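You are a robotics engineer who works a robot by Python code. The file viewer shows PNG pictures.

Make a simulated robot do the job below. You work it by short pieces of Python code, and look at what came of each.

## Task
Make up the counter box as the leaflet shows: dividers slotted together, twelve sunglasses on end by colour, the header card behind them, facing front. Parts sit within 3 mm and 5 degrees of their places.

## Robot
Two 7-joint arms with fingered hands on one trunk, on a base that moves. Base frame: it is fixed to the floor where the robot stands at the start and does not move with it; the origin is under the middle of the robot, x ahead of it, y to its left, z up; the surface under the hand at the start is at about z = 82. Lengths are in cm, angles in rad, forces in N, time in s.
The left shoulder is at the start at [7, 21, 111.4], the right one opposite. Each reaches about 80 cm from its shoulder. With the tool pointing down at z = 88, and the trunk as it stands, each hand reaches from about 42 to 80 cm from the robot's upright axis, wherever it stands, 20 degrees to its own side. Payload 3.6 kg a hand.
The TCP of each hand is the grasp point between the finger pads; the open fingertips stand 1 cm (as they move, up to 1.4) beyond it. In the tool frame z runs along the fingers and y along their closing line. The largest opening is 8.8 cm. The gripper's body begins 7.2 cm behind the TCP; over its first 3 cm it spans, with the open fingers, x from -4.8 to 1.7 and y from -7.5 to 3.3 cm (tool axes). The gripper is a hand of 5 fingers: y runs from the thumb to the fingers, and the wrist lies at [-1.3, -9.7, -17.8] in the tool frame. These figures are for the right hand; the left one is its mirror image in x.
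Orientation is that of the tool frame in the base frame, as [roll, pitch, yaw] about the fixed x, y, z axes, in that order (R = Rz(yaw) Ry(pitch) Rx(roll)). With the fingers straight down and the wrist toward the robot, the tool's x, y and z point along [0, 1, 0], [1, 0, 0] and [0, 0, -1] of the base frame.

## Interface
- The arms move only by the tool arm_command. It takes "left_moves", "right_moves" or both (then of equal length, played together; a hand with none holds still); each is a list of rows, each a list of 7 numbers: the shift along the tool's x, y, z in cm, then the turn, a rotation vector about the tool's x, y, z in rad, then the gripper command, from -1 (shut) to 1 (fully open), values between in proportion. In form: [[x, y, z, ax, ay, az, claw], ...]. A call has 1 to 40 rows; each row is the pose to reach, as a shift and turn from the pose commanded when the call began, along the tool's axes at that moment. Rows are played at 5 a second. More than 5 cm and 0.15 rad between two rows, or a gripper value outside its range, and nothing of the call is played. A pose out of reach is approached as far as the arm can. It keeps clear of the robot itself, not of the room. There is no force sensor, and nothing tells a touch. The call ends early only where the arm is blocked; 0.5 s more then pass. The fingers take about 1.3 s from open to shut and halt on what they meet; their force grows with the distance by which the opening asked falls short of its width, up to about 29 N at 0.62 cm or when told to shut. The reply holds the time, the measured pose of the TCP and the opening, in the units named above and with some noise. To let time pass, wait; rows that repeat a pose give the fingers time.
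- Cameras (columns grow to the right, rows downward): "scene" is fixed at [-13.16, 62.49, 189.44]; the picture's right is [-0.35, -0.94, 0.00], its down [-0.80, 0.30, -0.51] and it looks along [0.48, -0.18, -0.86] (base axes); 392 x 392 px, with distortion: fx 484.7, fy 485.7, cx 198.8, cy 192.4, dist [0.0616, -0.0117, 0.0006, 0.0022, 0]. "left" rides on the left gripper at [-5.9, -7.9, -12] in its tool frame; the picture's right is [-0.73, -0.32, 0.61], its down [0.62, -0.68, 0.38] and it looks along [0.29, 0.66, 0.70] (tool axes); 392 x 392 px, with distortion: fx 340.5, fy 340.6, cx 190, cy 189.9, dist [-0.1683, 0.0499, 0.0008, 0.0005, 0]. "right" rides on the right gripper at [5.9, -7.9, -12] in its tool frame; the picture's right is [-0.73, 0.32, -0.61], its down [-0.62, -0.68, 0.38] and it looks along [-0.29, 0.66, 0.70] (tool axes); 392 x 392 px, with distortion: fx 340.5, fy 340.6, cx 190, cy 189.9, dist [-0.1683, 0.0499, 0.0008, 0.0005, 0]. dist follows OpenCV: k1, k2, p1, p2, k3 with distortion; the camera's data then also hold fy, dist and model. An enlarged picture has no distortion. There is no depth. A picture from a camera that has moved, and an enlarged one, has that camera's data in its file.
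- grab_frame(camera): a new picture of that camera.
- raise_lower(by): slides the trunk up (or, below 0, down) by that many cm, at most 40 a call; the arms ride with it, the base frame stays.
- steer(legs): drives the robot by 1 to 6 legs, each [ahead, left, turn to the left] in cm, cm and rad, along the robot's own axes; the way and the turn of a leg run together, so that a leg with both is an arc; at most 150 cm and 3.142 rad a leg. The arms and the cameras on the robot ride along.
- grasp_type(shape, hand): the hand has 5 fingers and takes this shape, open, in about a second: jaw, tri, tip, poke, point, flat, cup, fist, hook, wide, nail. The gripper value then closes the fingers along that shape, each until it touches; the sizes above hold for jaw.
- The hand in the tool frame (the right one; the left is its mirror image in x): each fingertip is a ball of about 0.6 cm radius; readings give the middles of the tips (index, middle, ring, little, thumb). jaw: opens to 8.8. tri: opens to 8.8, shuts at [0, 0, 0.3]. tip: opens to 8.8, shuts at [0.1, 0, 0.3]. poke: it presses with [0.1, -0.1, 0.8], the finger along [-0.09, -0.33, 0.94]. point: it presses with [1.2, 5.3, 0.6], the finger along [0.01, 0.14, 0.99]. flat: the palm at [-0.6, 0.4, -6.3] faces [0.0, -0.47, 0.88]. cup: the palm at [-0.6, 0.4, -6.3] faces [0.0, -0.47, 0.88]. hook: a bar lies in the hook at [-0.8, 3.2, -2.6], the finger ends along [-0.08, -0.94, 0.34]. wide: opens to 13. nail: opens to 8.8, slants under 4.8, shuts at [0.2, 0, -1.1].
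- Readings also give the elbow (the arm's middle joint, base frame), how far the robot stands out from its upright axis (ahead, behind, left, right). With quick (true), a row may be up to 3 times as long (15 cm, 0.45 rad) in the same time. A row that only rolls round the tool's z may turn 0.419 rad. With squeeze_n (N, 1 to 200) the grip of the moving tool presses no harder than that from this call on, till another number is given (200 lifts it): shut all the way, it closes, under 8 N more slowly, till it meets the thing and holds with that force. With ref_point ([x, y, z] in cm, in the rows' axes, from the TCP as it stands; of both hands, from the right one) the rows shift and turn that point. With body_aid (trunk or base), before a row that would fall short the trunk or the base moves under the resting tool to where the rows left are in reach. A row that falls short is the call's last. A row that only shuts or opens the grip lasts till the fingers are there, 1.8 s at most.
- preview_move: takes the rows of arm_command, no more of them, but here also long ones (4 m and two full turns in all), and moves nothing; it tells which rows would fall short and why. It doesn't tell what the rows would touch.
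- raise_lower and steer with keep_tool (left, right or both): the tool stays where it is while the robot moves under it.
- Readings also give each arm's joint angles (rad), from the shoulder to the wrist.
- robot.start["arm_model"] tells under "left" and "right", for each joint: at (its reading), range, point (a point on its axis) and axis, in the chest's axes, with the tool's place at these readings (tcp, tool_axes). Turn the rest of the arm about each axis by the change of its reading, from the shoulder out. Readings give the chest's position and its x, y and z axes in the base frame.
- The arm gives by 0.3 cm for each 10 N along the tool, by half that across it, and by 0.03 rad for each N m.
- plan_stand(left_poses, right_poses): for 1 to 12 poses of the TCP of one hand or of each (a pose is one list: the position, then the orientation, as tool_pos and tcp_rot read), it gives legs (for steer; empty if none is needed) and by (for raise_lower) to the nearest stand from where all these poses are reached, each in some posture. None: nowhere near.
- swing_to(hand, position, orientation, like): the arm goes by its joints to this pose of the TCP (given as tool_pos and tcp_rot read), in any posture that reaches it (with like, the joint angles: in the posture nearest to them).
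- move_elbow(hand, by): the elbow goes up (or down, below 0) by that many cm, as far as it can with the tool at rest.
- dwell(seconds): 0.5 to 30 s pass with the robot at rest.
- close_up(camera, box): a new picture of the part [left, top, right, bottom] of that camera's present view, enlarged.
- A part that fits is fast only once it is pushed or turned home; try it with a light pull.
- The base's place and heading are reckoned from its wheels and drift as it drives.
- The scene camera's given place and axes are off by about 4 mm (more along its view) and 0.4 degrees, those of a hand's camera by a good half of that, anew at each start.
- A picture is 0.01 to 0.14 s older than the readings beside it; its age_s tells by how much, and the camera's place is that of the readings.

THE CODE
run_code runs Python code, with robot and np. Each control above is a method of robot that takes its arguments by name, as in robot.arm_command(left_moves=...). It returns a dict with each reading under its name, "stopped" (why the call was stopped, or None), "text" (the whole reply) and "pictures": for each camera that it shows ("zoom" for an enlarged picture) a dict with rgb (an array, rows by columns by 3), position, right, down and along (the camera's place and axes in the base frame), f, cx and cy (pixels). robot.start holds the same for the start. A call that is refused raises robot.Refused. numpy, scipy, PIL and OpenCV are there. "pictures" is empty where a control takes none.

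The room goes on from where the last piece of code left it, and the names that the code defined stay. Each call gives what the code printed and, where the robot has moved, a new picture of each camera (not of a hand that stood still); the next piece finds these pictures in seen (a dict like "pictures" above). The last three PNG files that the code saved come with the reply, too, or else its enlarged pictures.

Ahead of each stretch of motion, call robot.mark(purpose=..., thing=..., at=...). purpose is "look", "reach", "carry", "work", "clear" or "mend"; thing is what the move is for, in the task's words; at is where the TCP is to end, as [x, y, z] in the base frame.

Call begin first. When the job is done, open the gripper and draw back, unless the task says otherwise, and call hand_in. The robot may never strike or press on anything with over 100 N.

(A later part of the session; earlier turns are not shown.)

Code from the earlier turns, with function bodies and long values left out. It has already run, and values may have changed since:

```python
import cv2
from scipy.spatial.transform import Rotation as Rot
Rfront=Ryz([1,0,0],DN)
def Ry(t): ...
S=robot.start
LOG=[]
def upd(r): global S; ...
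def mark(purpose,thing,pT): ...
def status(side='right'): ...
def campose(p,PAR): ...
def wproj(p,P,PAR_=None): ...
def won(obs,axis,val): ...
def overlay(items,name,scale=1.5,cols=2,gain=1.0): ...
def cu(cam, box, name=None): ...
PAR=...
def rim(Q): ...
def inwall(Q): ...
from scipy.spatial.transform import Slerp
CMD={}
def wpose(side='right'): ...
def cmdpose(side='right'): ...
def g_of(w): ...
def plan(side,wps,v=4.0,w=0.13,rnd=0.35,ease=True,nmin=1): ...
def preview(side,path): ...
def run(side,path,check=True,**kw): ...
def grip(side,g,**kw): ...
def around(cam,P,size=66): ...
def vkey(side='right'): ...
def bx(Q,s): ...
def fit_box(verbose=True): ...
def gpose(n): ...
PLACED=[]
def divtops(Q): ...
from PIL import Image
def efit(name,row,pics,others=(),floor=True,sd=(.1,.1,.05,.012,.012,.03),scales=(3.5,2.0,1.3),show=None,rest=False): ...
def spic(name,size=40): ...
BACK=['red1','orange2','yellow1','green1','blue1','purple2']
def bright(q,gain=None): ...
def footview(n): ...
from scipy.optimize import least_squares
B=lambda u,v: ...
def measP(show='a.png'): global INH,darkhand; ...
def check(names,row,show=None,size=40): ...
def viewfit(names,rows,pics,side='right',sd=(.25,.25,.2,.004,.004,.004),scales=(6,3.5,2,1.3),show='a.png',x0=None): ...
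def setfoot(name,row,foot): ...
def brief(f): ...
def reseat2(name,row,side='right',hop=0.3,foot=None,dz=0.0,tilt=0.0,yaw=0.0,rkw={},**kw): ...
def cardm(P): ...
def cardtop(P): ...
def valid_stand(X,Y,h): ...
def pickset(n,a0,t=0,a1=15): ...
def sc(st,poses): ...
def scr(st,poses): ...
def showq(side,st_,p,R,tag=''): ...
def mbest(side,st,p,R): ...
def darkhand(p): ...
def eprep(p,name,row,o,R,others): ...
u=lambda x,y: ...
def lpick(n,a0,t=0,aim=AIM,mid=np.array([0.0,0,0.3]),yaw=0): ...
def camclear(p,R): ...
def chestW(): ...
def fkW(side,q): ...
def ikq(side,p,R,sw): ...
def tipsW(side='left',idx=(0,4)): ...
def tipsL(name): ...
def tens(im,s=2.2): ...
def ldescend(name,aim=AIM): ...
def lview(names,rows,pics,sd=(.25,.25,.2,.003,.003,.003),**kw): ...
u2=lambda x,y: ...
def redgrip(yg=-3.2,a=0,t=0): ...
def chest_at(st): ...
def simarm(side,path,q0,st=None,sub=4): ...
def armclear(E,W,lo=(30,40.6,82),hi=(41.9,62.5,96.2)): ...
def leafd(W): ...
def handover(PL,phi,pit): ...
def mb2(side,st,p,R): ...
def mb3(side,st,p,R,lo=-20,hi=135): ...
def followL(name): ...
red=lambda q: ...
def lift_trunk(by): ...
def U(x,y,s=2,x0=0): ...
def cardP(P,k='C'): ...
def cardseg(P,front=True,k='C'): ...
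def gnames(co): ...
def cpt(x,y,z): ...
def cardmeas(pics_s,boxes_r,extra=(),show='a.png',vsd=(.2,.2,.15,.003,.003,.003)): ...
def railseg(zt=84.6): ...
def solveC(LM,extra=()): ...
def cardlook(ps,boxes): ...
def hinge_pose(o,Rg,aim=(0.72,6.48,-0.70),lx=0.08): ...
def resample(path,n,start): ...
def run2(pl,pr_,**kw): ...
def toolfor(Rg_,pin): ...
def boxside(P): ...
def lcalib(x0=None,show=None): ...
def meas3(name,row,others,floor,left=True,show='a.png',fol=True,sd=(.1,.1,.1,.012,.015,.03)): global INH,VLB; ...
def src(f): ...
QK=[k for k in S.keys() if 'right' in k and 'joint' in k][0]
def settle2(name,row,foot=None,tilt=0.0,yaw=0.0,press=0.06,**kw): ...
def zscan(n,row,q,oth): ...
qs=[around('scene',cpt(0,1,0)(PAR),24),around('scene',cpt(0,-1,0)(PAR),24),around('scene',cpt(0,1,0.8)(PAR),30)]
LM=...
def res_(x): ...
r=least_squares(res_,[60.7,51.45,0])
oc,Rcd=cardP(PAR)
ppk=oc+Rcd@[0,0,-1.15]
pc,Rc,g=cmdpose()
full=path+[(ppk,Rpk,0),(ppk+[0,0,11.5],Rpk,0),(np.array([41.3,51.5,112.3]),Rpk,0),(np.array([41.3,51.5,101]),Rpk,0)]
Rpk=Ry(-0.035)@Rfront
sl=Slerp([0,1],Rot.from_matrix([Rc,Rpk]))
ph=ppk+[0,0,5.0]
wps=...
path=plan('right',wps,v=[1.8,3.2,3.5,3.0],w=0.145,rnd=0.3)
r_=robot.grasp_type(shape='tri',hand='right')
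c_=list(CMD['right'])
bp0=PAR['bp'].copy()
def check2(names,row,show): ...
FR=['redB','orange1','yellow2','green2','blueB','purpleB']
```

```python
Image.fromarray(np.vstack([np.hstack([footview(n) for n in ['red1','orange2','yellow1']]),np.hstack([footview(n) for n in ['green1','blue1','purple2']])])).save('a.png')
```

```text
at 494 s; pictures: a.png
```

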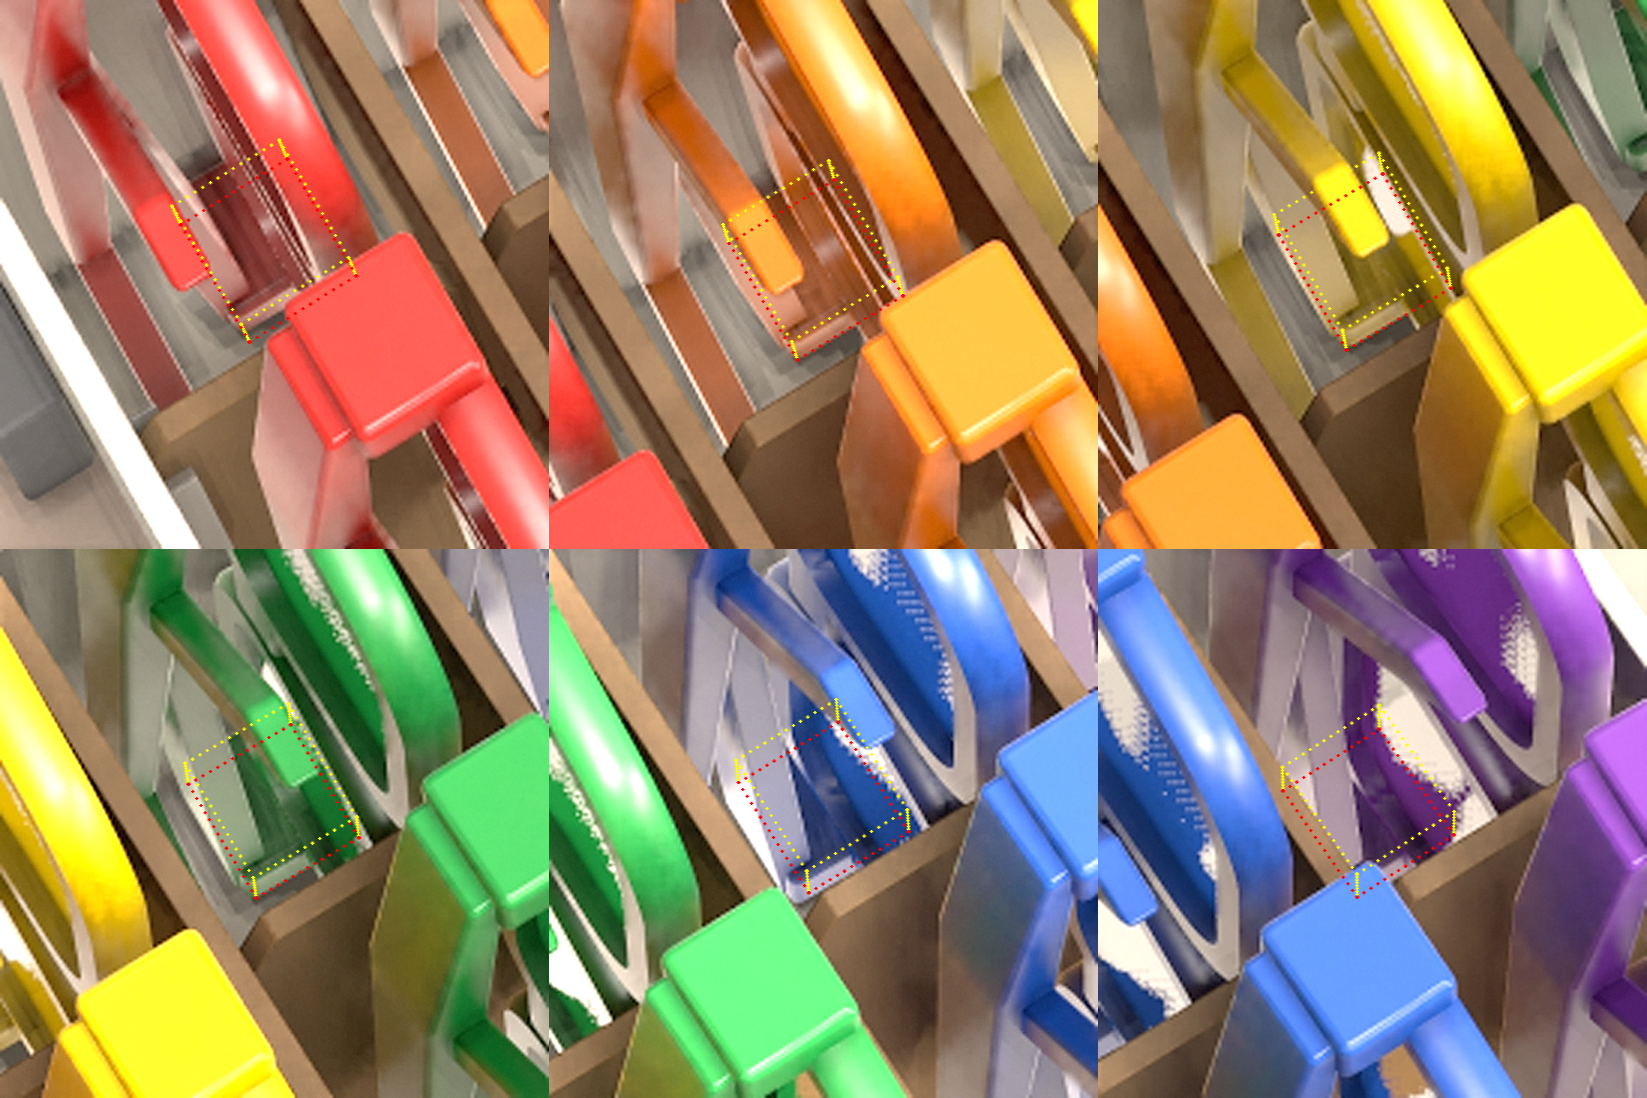

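```python
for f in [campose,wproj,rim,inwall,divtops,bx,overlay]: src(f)
print({k:np.round(v,3).tolist() for k,v in PAR.items() if not k.startswith('v') and k not in PLACED})
def floorlines(P):
    c=lambda x,y,z:bx(P,[x,y,z])
    return np.array([[c(40.84,41,82.2),c(40.84,62.14,82.2)],[c(40.84,41,91.5),c(40.84,62.14,91.5)],[c(30.09,40.57,92.24),c(30.09,62.43,92.24)],[c(30.09,40.57,81.9),c(30.09,62.43,81.9)],[c(40.84,62.14,82.2),c(40.84,62.14,91.5)],[c(30.09,40.57,81.9),c(30.09,40.57,92.24)]])
qs=[around('scene',[40.84,60.5,86.5],30),around('scene',[40.84,57,86.5],30),around('scene',[30.09,57,87],30),around('scene',[30.09,43,87],34)]
overlay([(bright(q),floorlines(PAR)) for q in qs],'a.png',scale=2,gain=1.0)
```

```text
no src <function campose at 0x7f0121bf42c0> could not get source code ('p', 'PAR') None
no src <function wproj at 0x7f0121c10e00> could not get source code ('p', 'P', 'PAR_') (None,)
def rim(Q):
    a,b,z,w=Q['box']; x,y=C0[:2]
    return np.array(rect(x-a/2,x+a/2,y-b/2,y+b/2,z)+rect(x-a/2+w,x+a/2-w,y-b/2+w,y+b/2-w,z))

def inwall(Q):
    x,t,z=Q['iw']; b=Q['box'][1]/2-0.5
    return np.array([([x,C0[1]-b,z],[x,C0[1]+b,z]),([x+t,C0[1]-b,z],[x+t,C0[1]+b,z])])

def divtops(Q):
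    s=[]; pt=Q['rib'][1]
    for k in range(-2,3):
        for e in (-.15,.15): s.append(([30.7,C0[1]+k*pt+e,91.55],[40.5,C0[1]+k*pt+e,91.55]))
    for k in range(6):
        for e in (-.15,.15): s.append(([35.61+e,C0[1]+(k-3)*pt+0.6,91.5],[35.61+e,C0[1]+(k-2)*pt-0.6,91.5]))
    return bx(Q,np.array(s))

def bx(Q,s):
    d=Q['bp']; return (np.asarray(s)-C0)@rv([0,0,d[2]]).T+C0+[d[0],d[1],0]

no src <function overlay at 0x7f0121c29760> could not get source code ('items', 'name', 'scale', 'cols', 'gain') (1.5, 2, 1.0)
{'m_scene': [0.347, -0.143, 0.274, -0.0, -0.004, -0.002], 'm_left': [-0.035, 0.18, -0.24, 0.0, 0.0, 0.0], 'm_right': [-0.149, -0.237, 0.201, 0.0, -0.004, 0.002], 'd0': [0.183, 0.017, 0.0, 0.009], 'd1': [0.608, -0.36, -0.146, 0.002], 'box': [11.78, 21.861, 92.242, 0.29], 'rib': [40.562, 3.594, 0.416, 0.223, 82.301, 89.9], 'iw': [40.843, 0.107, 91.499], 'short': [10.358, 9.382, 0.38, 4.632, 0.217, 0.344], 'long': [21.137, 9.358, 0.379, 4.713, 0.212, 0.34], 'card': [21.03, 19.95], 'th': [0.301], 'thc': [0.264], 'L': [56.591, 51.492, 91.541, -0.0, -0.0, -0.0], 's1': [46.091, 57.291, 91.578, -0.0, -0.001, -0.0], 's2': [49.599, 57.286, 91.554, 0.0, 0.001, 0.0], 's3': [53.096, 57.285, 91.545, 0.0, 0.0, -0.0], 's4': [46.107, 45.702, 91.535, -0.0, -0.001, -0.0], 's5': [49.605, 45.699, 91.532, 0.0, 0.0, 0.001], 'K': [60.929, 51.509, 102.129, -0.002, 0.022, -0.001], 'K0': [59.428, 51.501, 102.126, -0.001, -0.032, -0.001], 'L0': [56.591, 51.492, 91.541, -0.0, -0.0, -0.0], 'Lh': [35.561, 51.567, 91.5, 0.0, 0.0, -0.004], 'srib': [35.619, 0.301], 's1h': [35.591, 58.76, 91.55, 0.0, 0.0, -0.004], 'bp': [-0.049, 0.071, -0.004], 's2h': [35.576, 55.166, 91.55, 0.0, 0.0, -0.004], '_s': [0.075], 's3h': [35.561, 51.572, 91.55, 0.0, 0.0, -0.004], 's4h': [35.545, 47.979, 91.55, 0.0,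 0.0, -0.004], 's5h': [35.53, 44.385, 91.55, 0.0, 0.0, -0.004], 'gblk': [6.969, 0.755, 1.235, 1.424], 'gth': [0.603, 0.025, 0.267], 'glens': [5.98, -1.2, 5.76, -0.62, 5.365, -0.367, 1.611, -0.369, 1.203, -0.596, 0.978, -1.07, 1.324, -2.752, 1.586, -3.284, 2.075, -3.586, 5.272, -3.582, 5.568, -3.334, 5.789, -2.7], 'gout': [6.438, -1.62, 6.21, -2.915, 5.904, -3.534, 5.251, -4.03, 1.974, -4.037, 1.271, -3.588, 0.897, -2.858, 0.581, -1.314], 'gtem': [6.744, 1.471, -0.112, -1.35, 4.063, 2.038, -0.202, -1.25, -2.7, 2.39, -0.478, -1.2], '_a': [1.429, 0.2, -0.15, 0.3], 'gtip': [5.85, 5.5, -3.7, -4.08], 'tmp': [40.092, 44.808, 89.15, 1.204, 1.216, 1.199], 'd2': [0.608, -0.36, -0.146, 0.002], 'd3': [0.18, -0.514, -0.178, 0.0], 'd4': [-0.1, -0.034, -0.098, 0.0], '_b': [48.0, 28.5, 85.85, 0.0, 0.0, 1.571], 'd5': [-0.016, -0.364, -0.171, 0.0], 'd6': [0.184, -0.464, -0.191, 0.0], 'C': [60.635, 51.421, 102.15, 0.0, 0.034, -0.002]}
at 494 s; pictures: a.png
```

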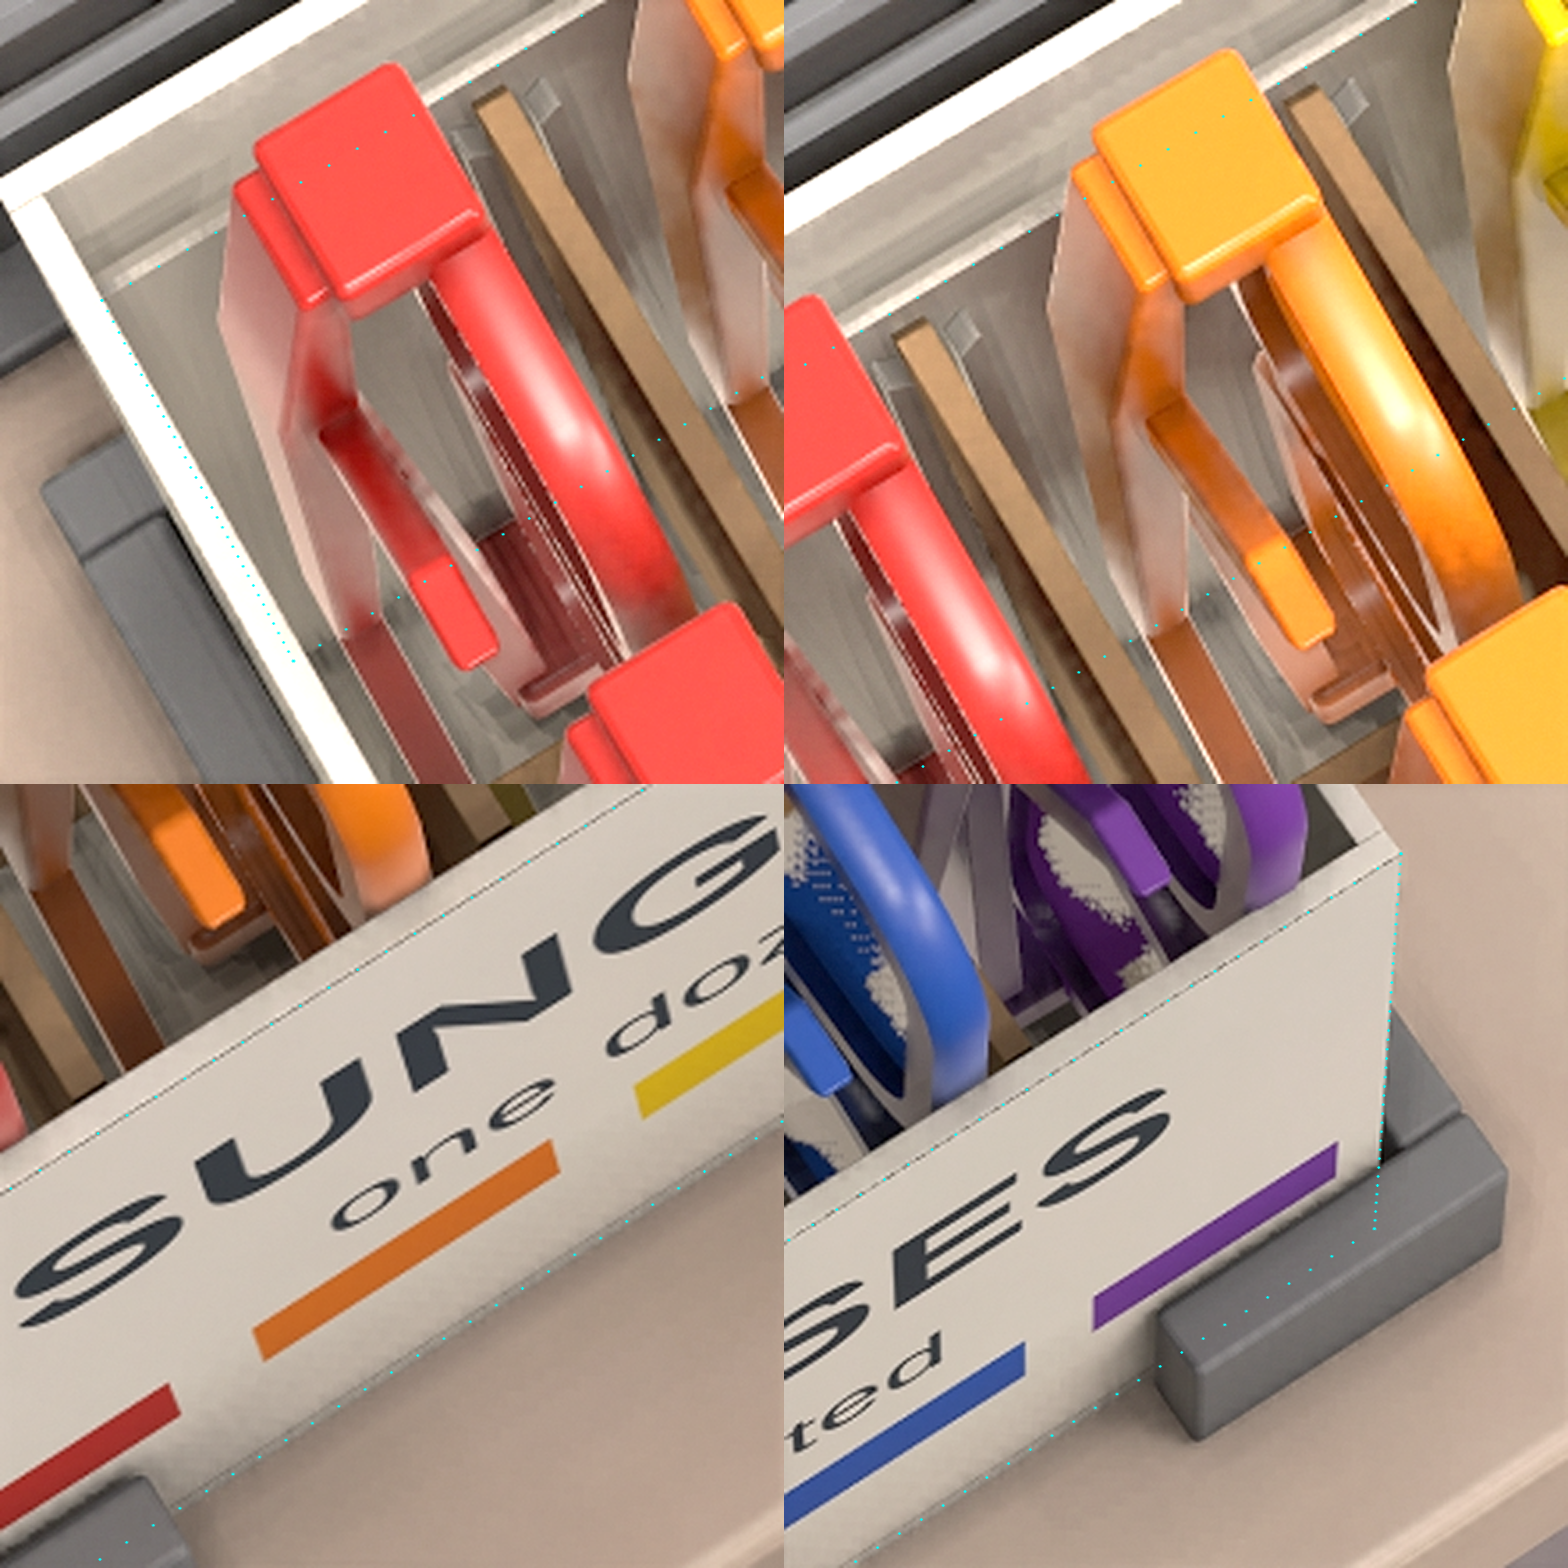

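```python
print(len(LOG),sum(1 for l in LOG if l.get('pictures')))
idx=[i for i,l in enumerate(LOG) if l.get('pictures') and 'scene' in l['pictures']]
print([(i,LOG[i]['clock']) for i in idx][-60:])
big=[k for k,v in globals().items() if isinstance(v,dict) and 'rgb' in v]
print([(k,globals()[k].get('cam'),round(globals()[k]['f'])) for k in big])
```

```text
231 0
[]
[('q', 'left', 2534), ('pb', 'right', 922), ('ps', 'scene', 3168), ('rr1', 'right', 1960), ('rr2', 'right', 1876), ('rr3', 'right', 2002), ('rr4', 'right', 1522), ('a1', 'right', 999), ('a2', 'right', 340), ('a3', 'scene', 3808), ('a4', 'right', 952), ('a5', 'right', 1509), ('a6', 'right', 1487), ('k1', 'right', 683), ('k2', 'scene', 5278), ('k3', 'right', 1117), ('k4', 'right', 986), ('b2', 'scene', 2880), ('b3', 'right', 941), ('c1', 'right', 1355), ('c2', 'right', 1463), ('c3', 'right', 923), ('c4', 'right', 1131), ('b5', 'right', 1093), ('b6', 'right', 1034), ('q1', 'scene', 3168), ('q2', 'scene', 6354), ('q3', 'left', 908), ('q0', 'left', 915), ('g1', 'scene', 5278), ('g2', 'scene', 5278), ('l1_', 'left', 1906), ('l2_', 'left', 1793), ('l3_', 'left', 1771), ('l4_', 'left', 1766), ('g3', 'scene', 5278), ('g4', 'scene', 5290), ('h1', 'right', 996), ('h2', 'scene', 2384), ('h3', 'right', 1109), ('h4', 'scene', 1585), ('h0', 'right', 992), ('hs_', 'right', 641), ('e1', 'right', 967), ('e2', 'right', 1305), ('ka', 'scene', 5278), ('kb', 'scene', 5278), ('pic', 'scene', 1904), ('qa', 'scene', 3814), ('qb', 'scene', 3802), ('qr', 'right', 954), ('Sc', 'scene', 485), ('pl', 'left', 1429), ('pcx', 'right', 851), ('pa2', 'right', 942), ('Rf', 'right', 340), ('pa0', 'right', 911), ('pb0', 'right', 922), ('pw', 'right', 764), ('qc', 'right', 780), ('sq', 'scene', 3177), ('sq2', 'scene', 4772), ('ql', 'left', 836),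 ('QLF', 'scene', 1465), ('pf', 'left', 340), ('lq', 'left', 1083), ('ql2', 'left', 1099), ('q4', 'right', 603), ('ps2', 'scene', 5594)]
at 494 s; pictures: none, as the robot has not moved
```

```python
ks=[k for k in big if globals()[k].get('cam')=='scene']
ims=[]
for k in ks:
    im=np.ascontiguousarray(globals()[k]['rgb'][:392,:392]).copy(); cv2.putText(im,k,(5,25),0,0.9,(0,255,255),2); ims.append(cv2.resize(im,(300,300)))
while len(ims)%6: ims.append(np.zeros_like(ims[0]))
Image.fromarray(np.vstack([np.hstack(ims[i:i+6]) for i in range(0,len(ims),6)])).save('a.png'); print(globals()['g1'].keys())
```

```text
dict_keys(['position', 'right', 'down', 'along', 'f', 'cx', 'cy', 'age_s', 'rgb', 'cam', 'ep', 'view', '_C', '_o', '_g'])
at 494 s; pictures: a.png
```

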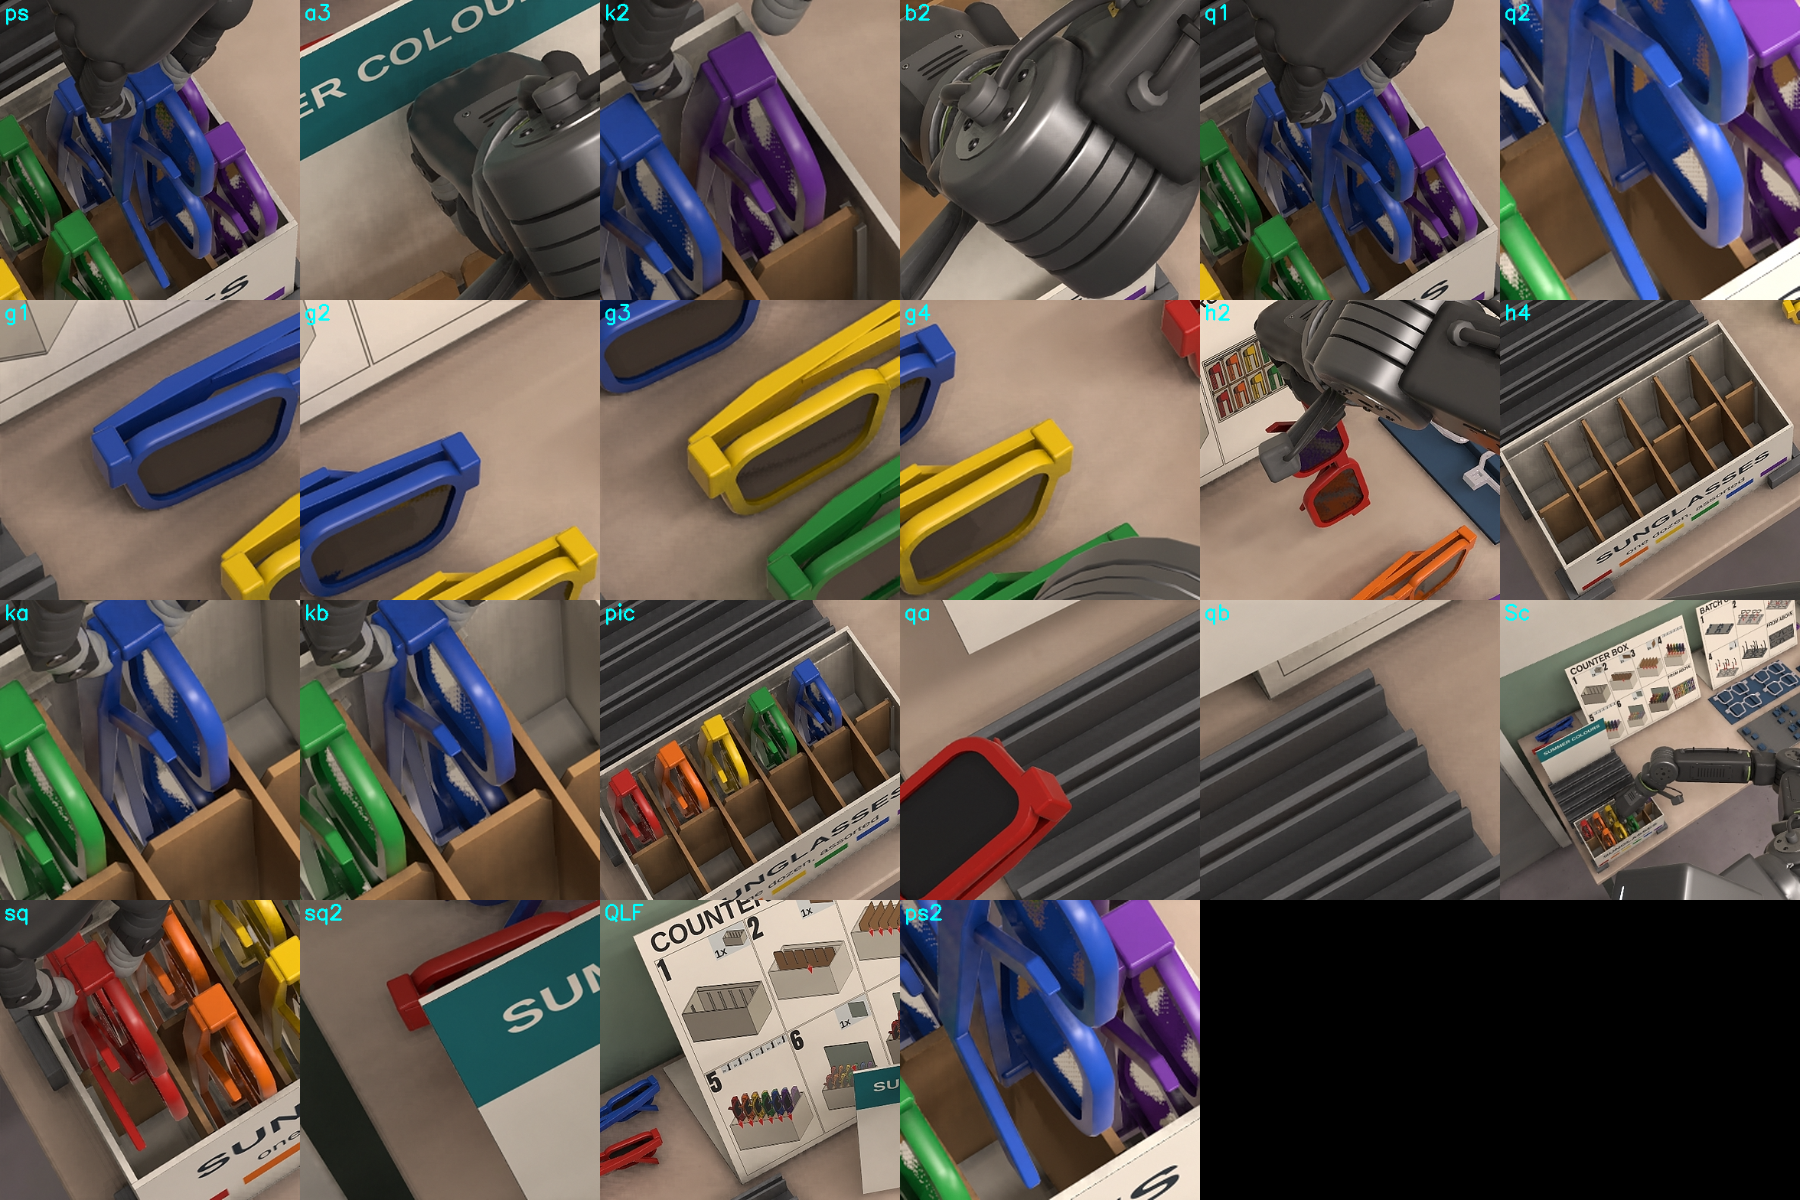

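```python
old=globals()['pic']; ctr=won(old,np.array([195.5,195.5]),2,90.0) if False else None
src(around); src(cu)
new=around('scene',[38,55,90],round(392*485/old['f']))
# warp both to an orthographic view of planes z=96.1 and z=82.9
def orth(p,z,x0,x1,y0,y1,s=60):
    X,Y=np.meshgrid(np.linspace(x1,x0,int((x1-x0)*s)),np.linspace(y1,y0,int((y1-y0)*s)),indexing='ij')
    uv=wproj(p,np.c_[X.ravel(),Y.ravel(),np.full(X.size,z)]).reshape(X.shape+(2,)).astype(np.float32)
    return cv2.remap(p['rgb'],uv[...,0],uv[...,1],cv2.INTER_CUBIC)
A_=orth(old,96.1,33.5,41,45,62.5,100); B_=orth(new,96.1,33.5,41,45,62.5,100)
Image.fromarray(np.vstack([A_,B_])).save('a.png')
from scipy.ndimage import shift as nshift
def reg(A,B,r0,r1,c0,c1):
    a=cv2.GaussianBlur(A.astype(np.float32),(0,0),3); b=cv2.GaussianBlur(B.astype(np.float32),(0,0),3)
    m=cv2.matchTemplate(b[r0-25:r1+25,c0-25:c1+25],a[r0:r1,c0:c1],cv2.TM_CCOEFF_NORMED); i=np.unravel_index(m.argmax(),m.shape); return (-(i[0]-25)/100,-(i[1]-25)/100,round(float(m.max()),2))
for n in BACK[:5]:
    o,R=gpose(n); t=o+R@[0.6,6.97,-0.7]; r=int((41-t[0])*100); c=int((62.5-t[1])*100)
    f=o+R@[1.0,-6.3,-1.42]; f=won(new,wproj(new,f)[0],2,96.1) if False else None
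    print(n,'top moved',reg(A_,B_,r-100,r+100,max(c-110,25),c+90))
```

```text
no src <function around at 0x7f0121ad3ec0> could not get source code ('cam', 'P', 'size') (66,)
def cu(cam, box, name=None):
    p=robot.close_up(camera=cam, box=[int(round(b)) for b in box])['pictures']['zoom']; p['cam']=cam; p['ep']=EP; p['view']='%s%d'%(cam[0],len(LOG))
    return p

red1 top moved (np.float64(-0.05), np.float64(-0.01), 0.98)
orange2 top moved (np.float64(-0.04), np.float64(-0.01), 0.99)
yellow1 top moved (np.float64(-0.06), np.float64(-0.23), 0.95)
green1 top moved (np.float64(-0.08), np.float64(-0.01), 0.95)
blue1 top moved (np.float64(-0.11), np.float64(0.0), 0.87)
at 494 s; pictures: a.png
```

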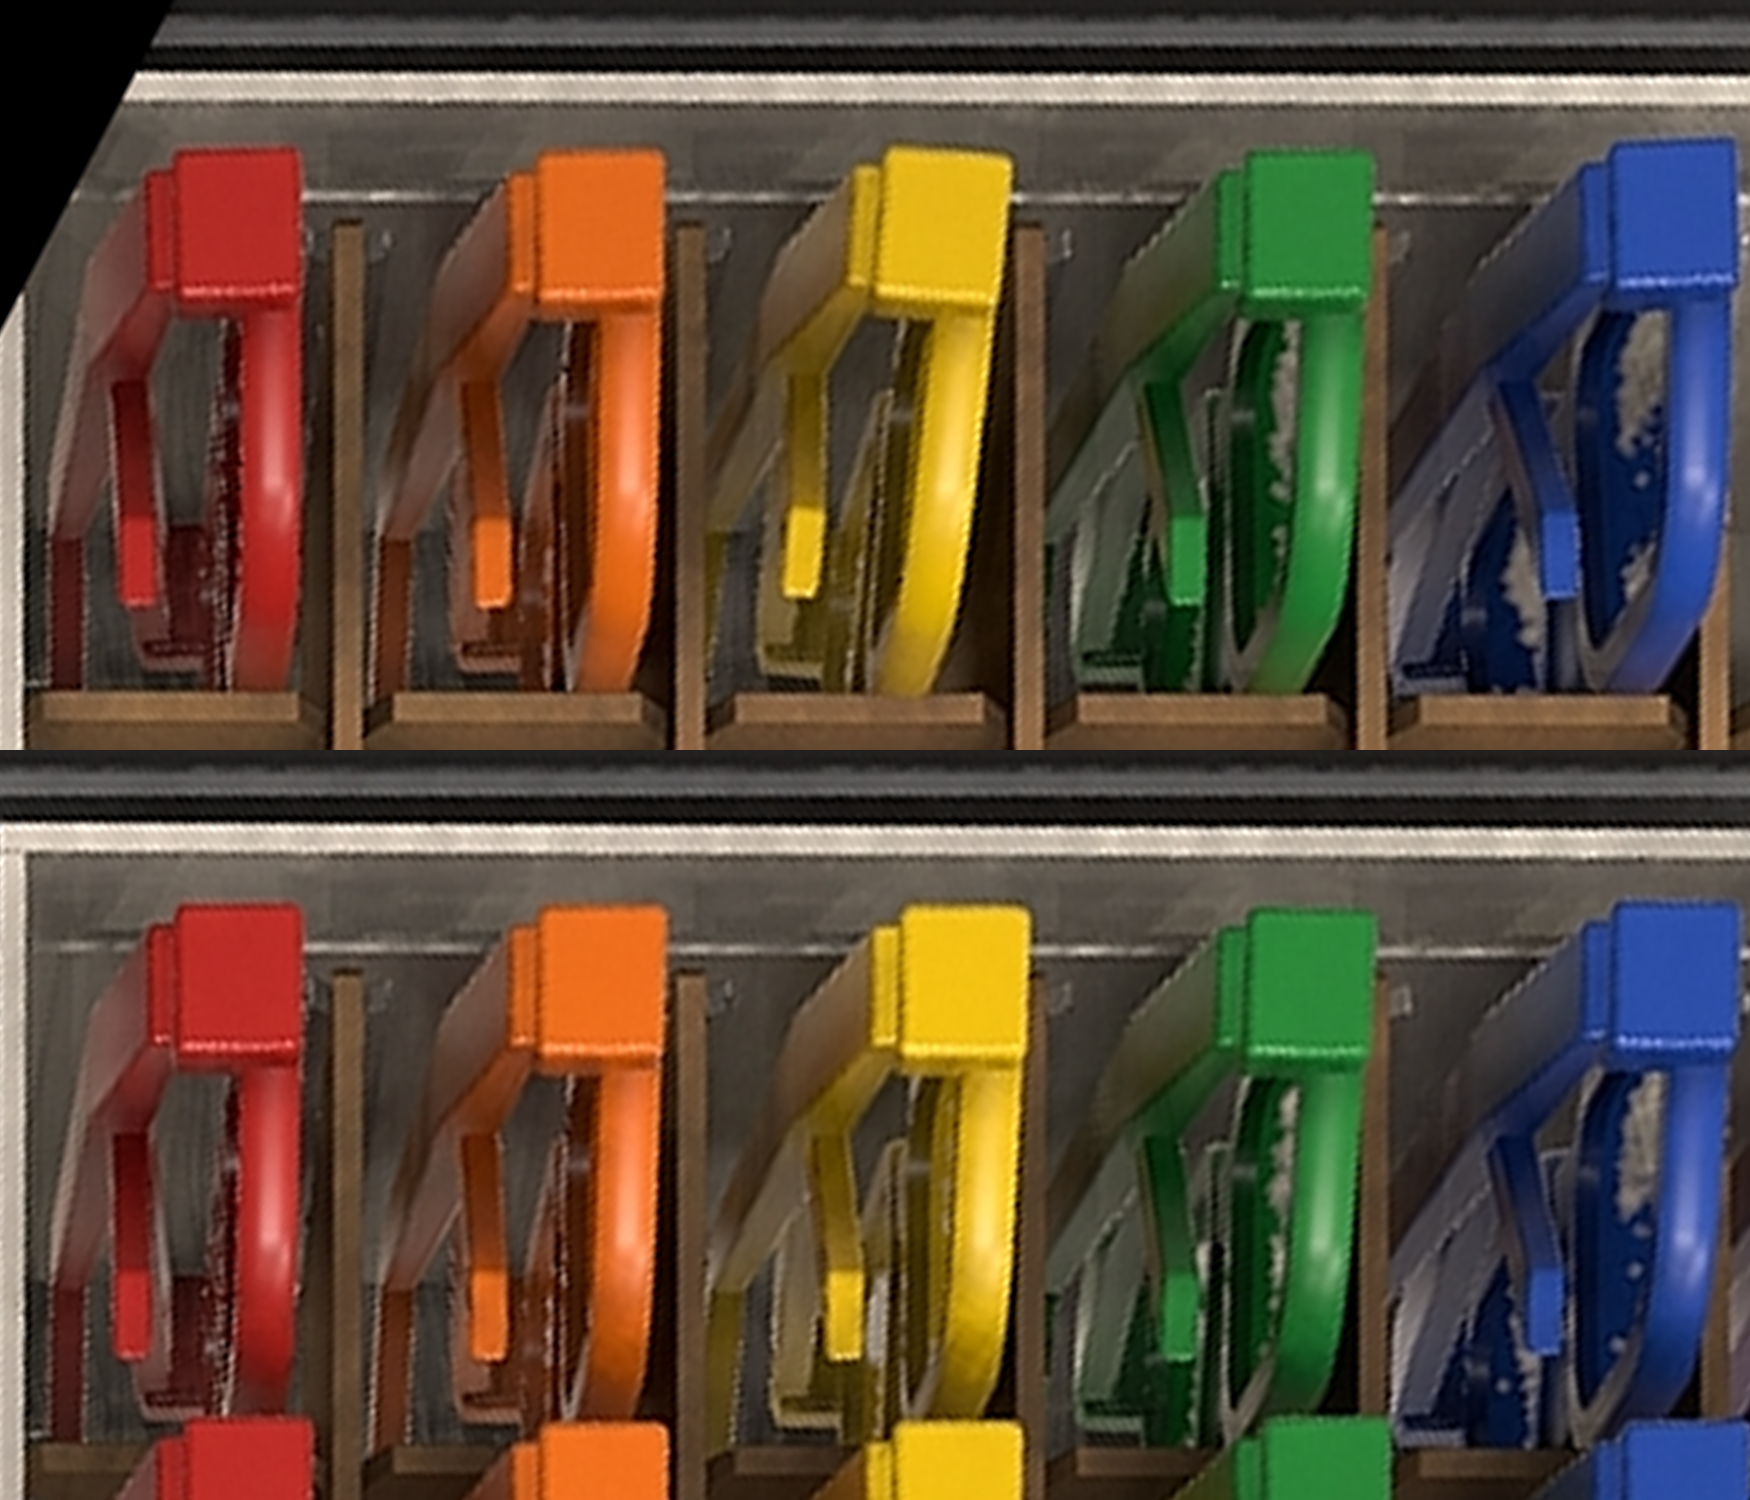

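```python
rows_=[]
for n in BACK[:5]:
    o,R=gpose(n); t=o+R@[0.6,6.97,0]; f=o+R@[0.9,-6.97,-1.42]
    qt=around('scene',t+[-0.5,0,0],16); qf=around('scene',f,16)
    At=orth(qt,t[2],t[0]-1.7,t[0]+0.4,t[1]-0.85,t[1]+0.85,200); Af=orth(bright(qf),82.2,f[0]-0.7,f[0]+0.8,f[1]-0.85,f[1]+0.85,200)
    At=At.copy(); Af=Af.copy()
    for k in range(0,At.shape[1],8): At[80,k]=(0,255,255); Af[160,k]=(0,255,255)
    # edge positions
    g=At[:,120:220].astype(float).mean(1); cm=g.max(1)-g.min(1); d=np.abs(np.gradient(cv2.GaussianBlur(cm[:,None],(0,0),1.5)[:,0])); it=40+d[40:125].argmax()
    print(n,'top back edge X %.3f (model %.3f)  z %.2f   foot model X %.3f'%(t[0]+0.4-it/200,t[0],t[2],f[0]))
    rows_.append(np.vstack([At[:400,:335],Af[:295,:335]]))
Image.fromarray(np.hstack(rows_)).save('a.png')
```

```text
red1 top back edge X 39.403 (model 39.413)  z 96.21   foot model X 39.096
orange2 top back edge X 39.378 (model 39.383)  z 96.21   foot model X 39.193
yellow1 top back edge X 39.374 (model 39.399)  z 96.21   foot model X 39.132
green1 top back edge X 39.333 (model 39.373)  z 96.21   foot model X 39.087
blue1 top back edge X 39.416 (model 39.456)  z 96.21   foot model X 38.967
at 494 s; pictures: a.png
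```

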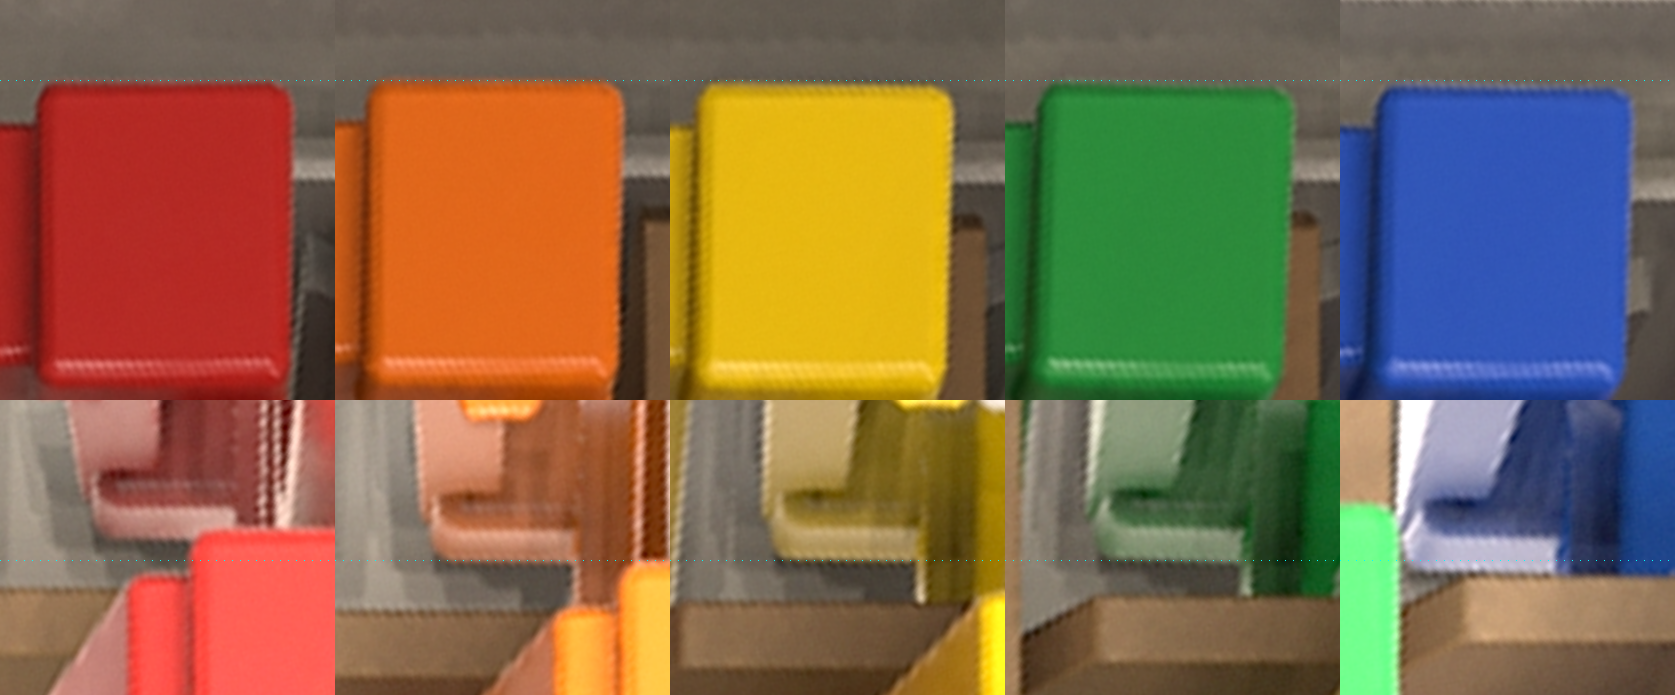

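```python
VR=vkey('right'); PAR[VR]=np.zeros(6)
qa=around('right',cpt(0,-1,0)(PAR),70); qb=cu('right',[0,130,130,260]); qc=cu('right',[90,210,200,320])
overlay([(bright(q),cardseg(PAR)) for q in (qa,qb,qc)],'a.png',scale=1.5,cols=3)
print(wpose()[0]-cmdpose()[0])
```

```text
[ 0.12  0.24 -0.7 ]
at 494 s; pictures: a.png
```

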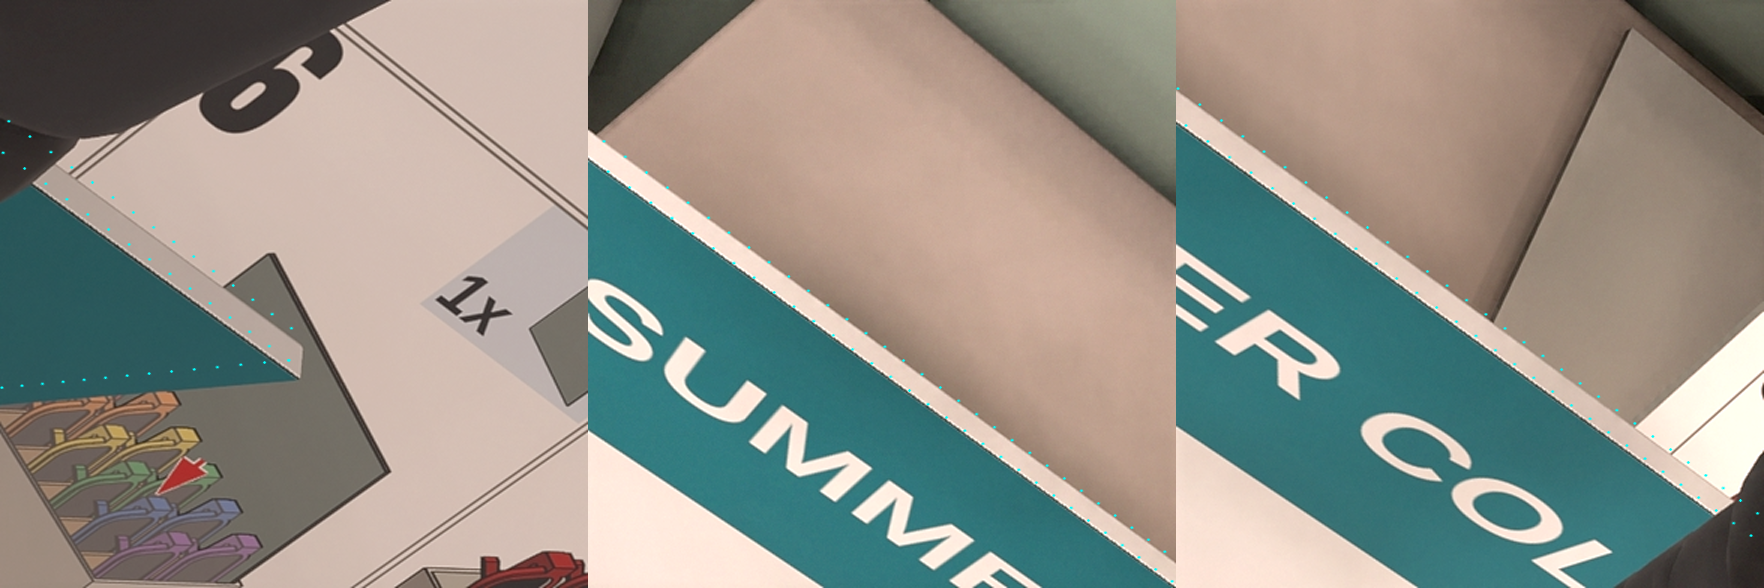

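```python
offc=np.array([0.10,0.28,-0.62]); pc,Rc,g=cmdpose(); pt_=ppk-offc
path=plan('right',[(pt_,Rpk,g_of(1.7))],v=1.0,w=0.1)
n=len(path); path=[(a,b,1.0+(g_of(1.7)-1.0)*min(1,(i+1)/(n-1))) for i,(a,b,_) in enumerate(path)]
print([(a.round(1).tolist(),round(g,2)) for a,b,g in path])
run('right',path); status('right')
VR=vkey('right'); PAR[VR]=np.zeros(6)
qa=around('right',cpt(0,-1,0)(PAR),70); qb=cu('right',[0,60,150,210]); qc=cu('right',[120,180,240,300])
overlay([(bright(q),cardseg(PAR)) for q in (qa,qb,qc)],'a.png',scale=1.5,cols=3)
print(wpose()[0],wpose()[0]-cmdpose()[0],S['right_fingertips'])
```

```text
[([60.6, 51.4, 105.7], 0.73), ([60.6, 51.4, 105.0], 0.46), ([60.6, 51.3, 104.2], 0.19), ([60.5, 51.3, 103.4], -0.08), ([60.5, 51.2, 102.6], -0.34), ([60.5, 51.2, 101.9], -0.61), ([60.5, 51.1, 101.6], -0.61)]
t 497.2 rows 7 at [60.37, 51.2, 101.15] err [-0.13, 0.06, -0.47] rot [-0.005, -0.004, 0.002] w 1.47 q [1.43, 0.28, -1.82, 1.1, 0.91, -0.87, 1.17]
t 497.2 right T [ 60.18  51.65 101.34] y [0.999, 0.002, 0.039] z [0.039, -0.005, -0.999] w 1.47 q [ 1.43  0.28 -1.82  1.1   0.91 -0.87  1.17] E [ 29.  32. 128.] stand [ -8.2   58.91  -0.01 132.96]
[ 60.37  51.2  101.15] [-0.13  0.06 -0.47] [[0.71, 1.56, 0.43], [-0.73, 1.4, 0.34], [-2.07, -0.6, -4.63], [-3.05, -0.61, -5.17], [-0.02, -1.51, 0.33]]
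at 497 s; pictures: scene, right, a.png
```

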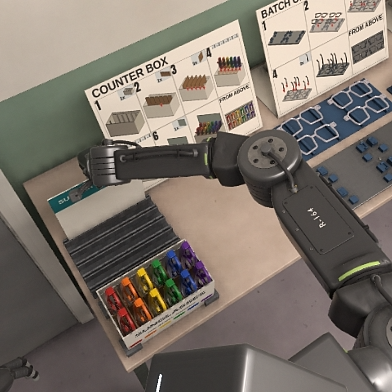

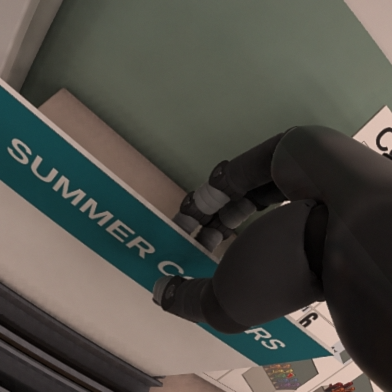

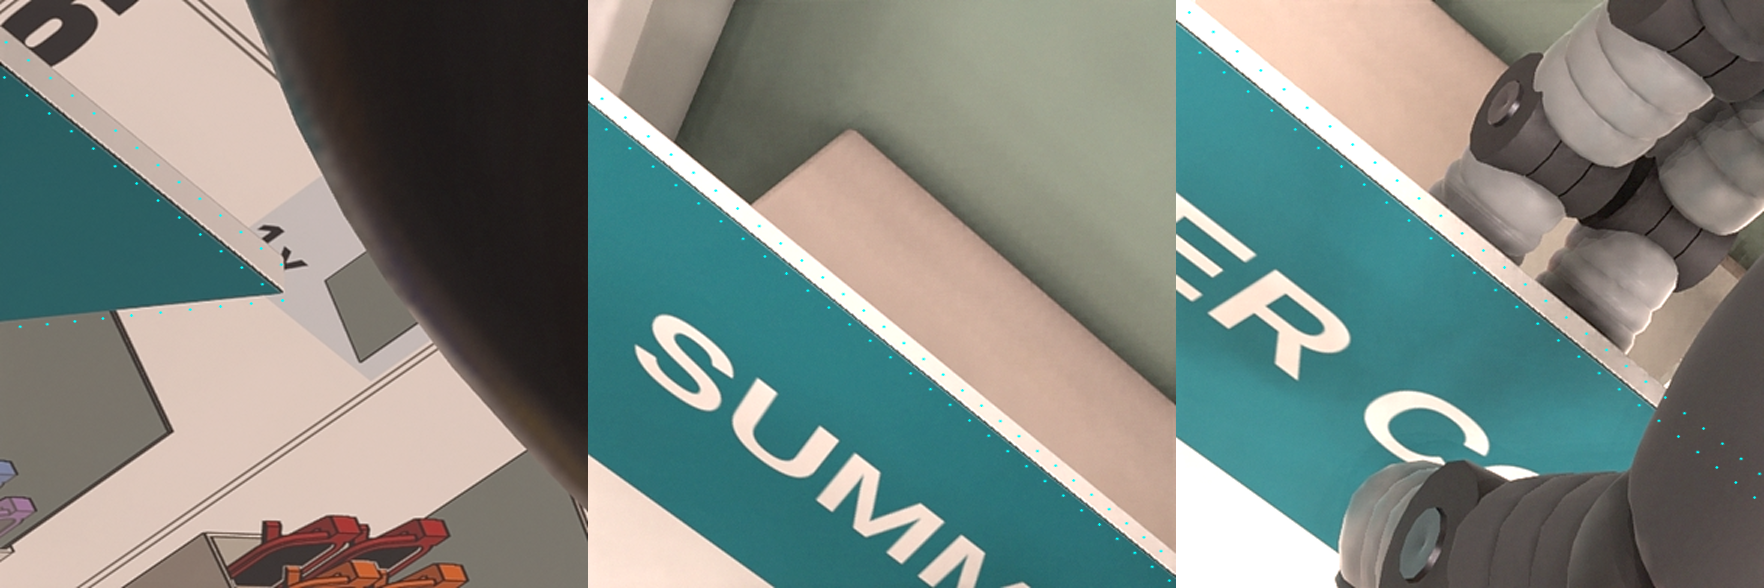

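```python
grip('right',-1,squeeze_n=12); status('right'); print(S['right_fingertips'])
VR=vkey('right'); PAR[VR]=np.zeros(6)
qa=around('right',cpt(0,-1,0)(PAR),70); qb=cu('right',[0,60,150,210]); qs1=around('scene',cpt(0,1,0)(PAR),24); qs3=around('scene',cpt(0,1,0.8)(PAR),30)
overlay([(bright(q),cardseg(PAR)) for q in (qa,qb,qs1,qs3)],'a.png',scale=1.5,cols=2)
```

```text
t 498.4 rows 1 at [60.42, 51.22, 101.12] err [-0.07, 0.08, -0.5] rot [-0.003, -0.004, 0.002] w 0.05 q [1.43, 0.28, -1.82, 1.1, 0.91, -0.87, 1.17]
t 498.4 right T [ 60.24  51.68 101.31] y [0.999, 0.002, 0.039] z [0.039, -0.003, -0.999] w 0.05 q [ 1.43  0.28 -1.82  1.1   0.91 -0.87  1.17] E [ 29.  32. 128.] stand [ -8.2   58.91  -0.01 132.96]
[[0.64, 0.56, 0.29], [-0.78, 0.47, 0.28], [-2.08, -0.61, -4.86], [-2.96, -0.74, -5.44], [-0.06, -0.59, 0.18]]
at 498 s; pictures: scene, right, a.png
```

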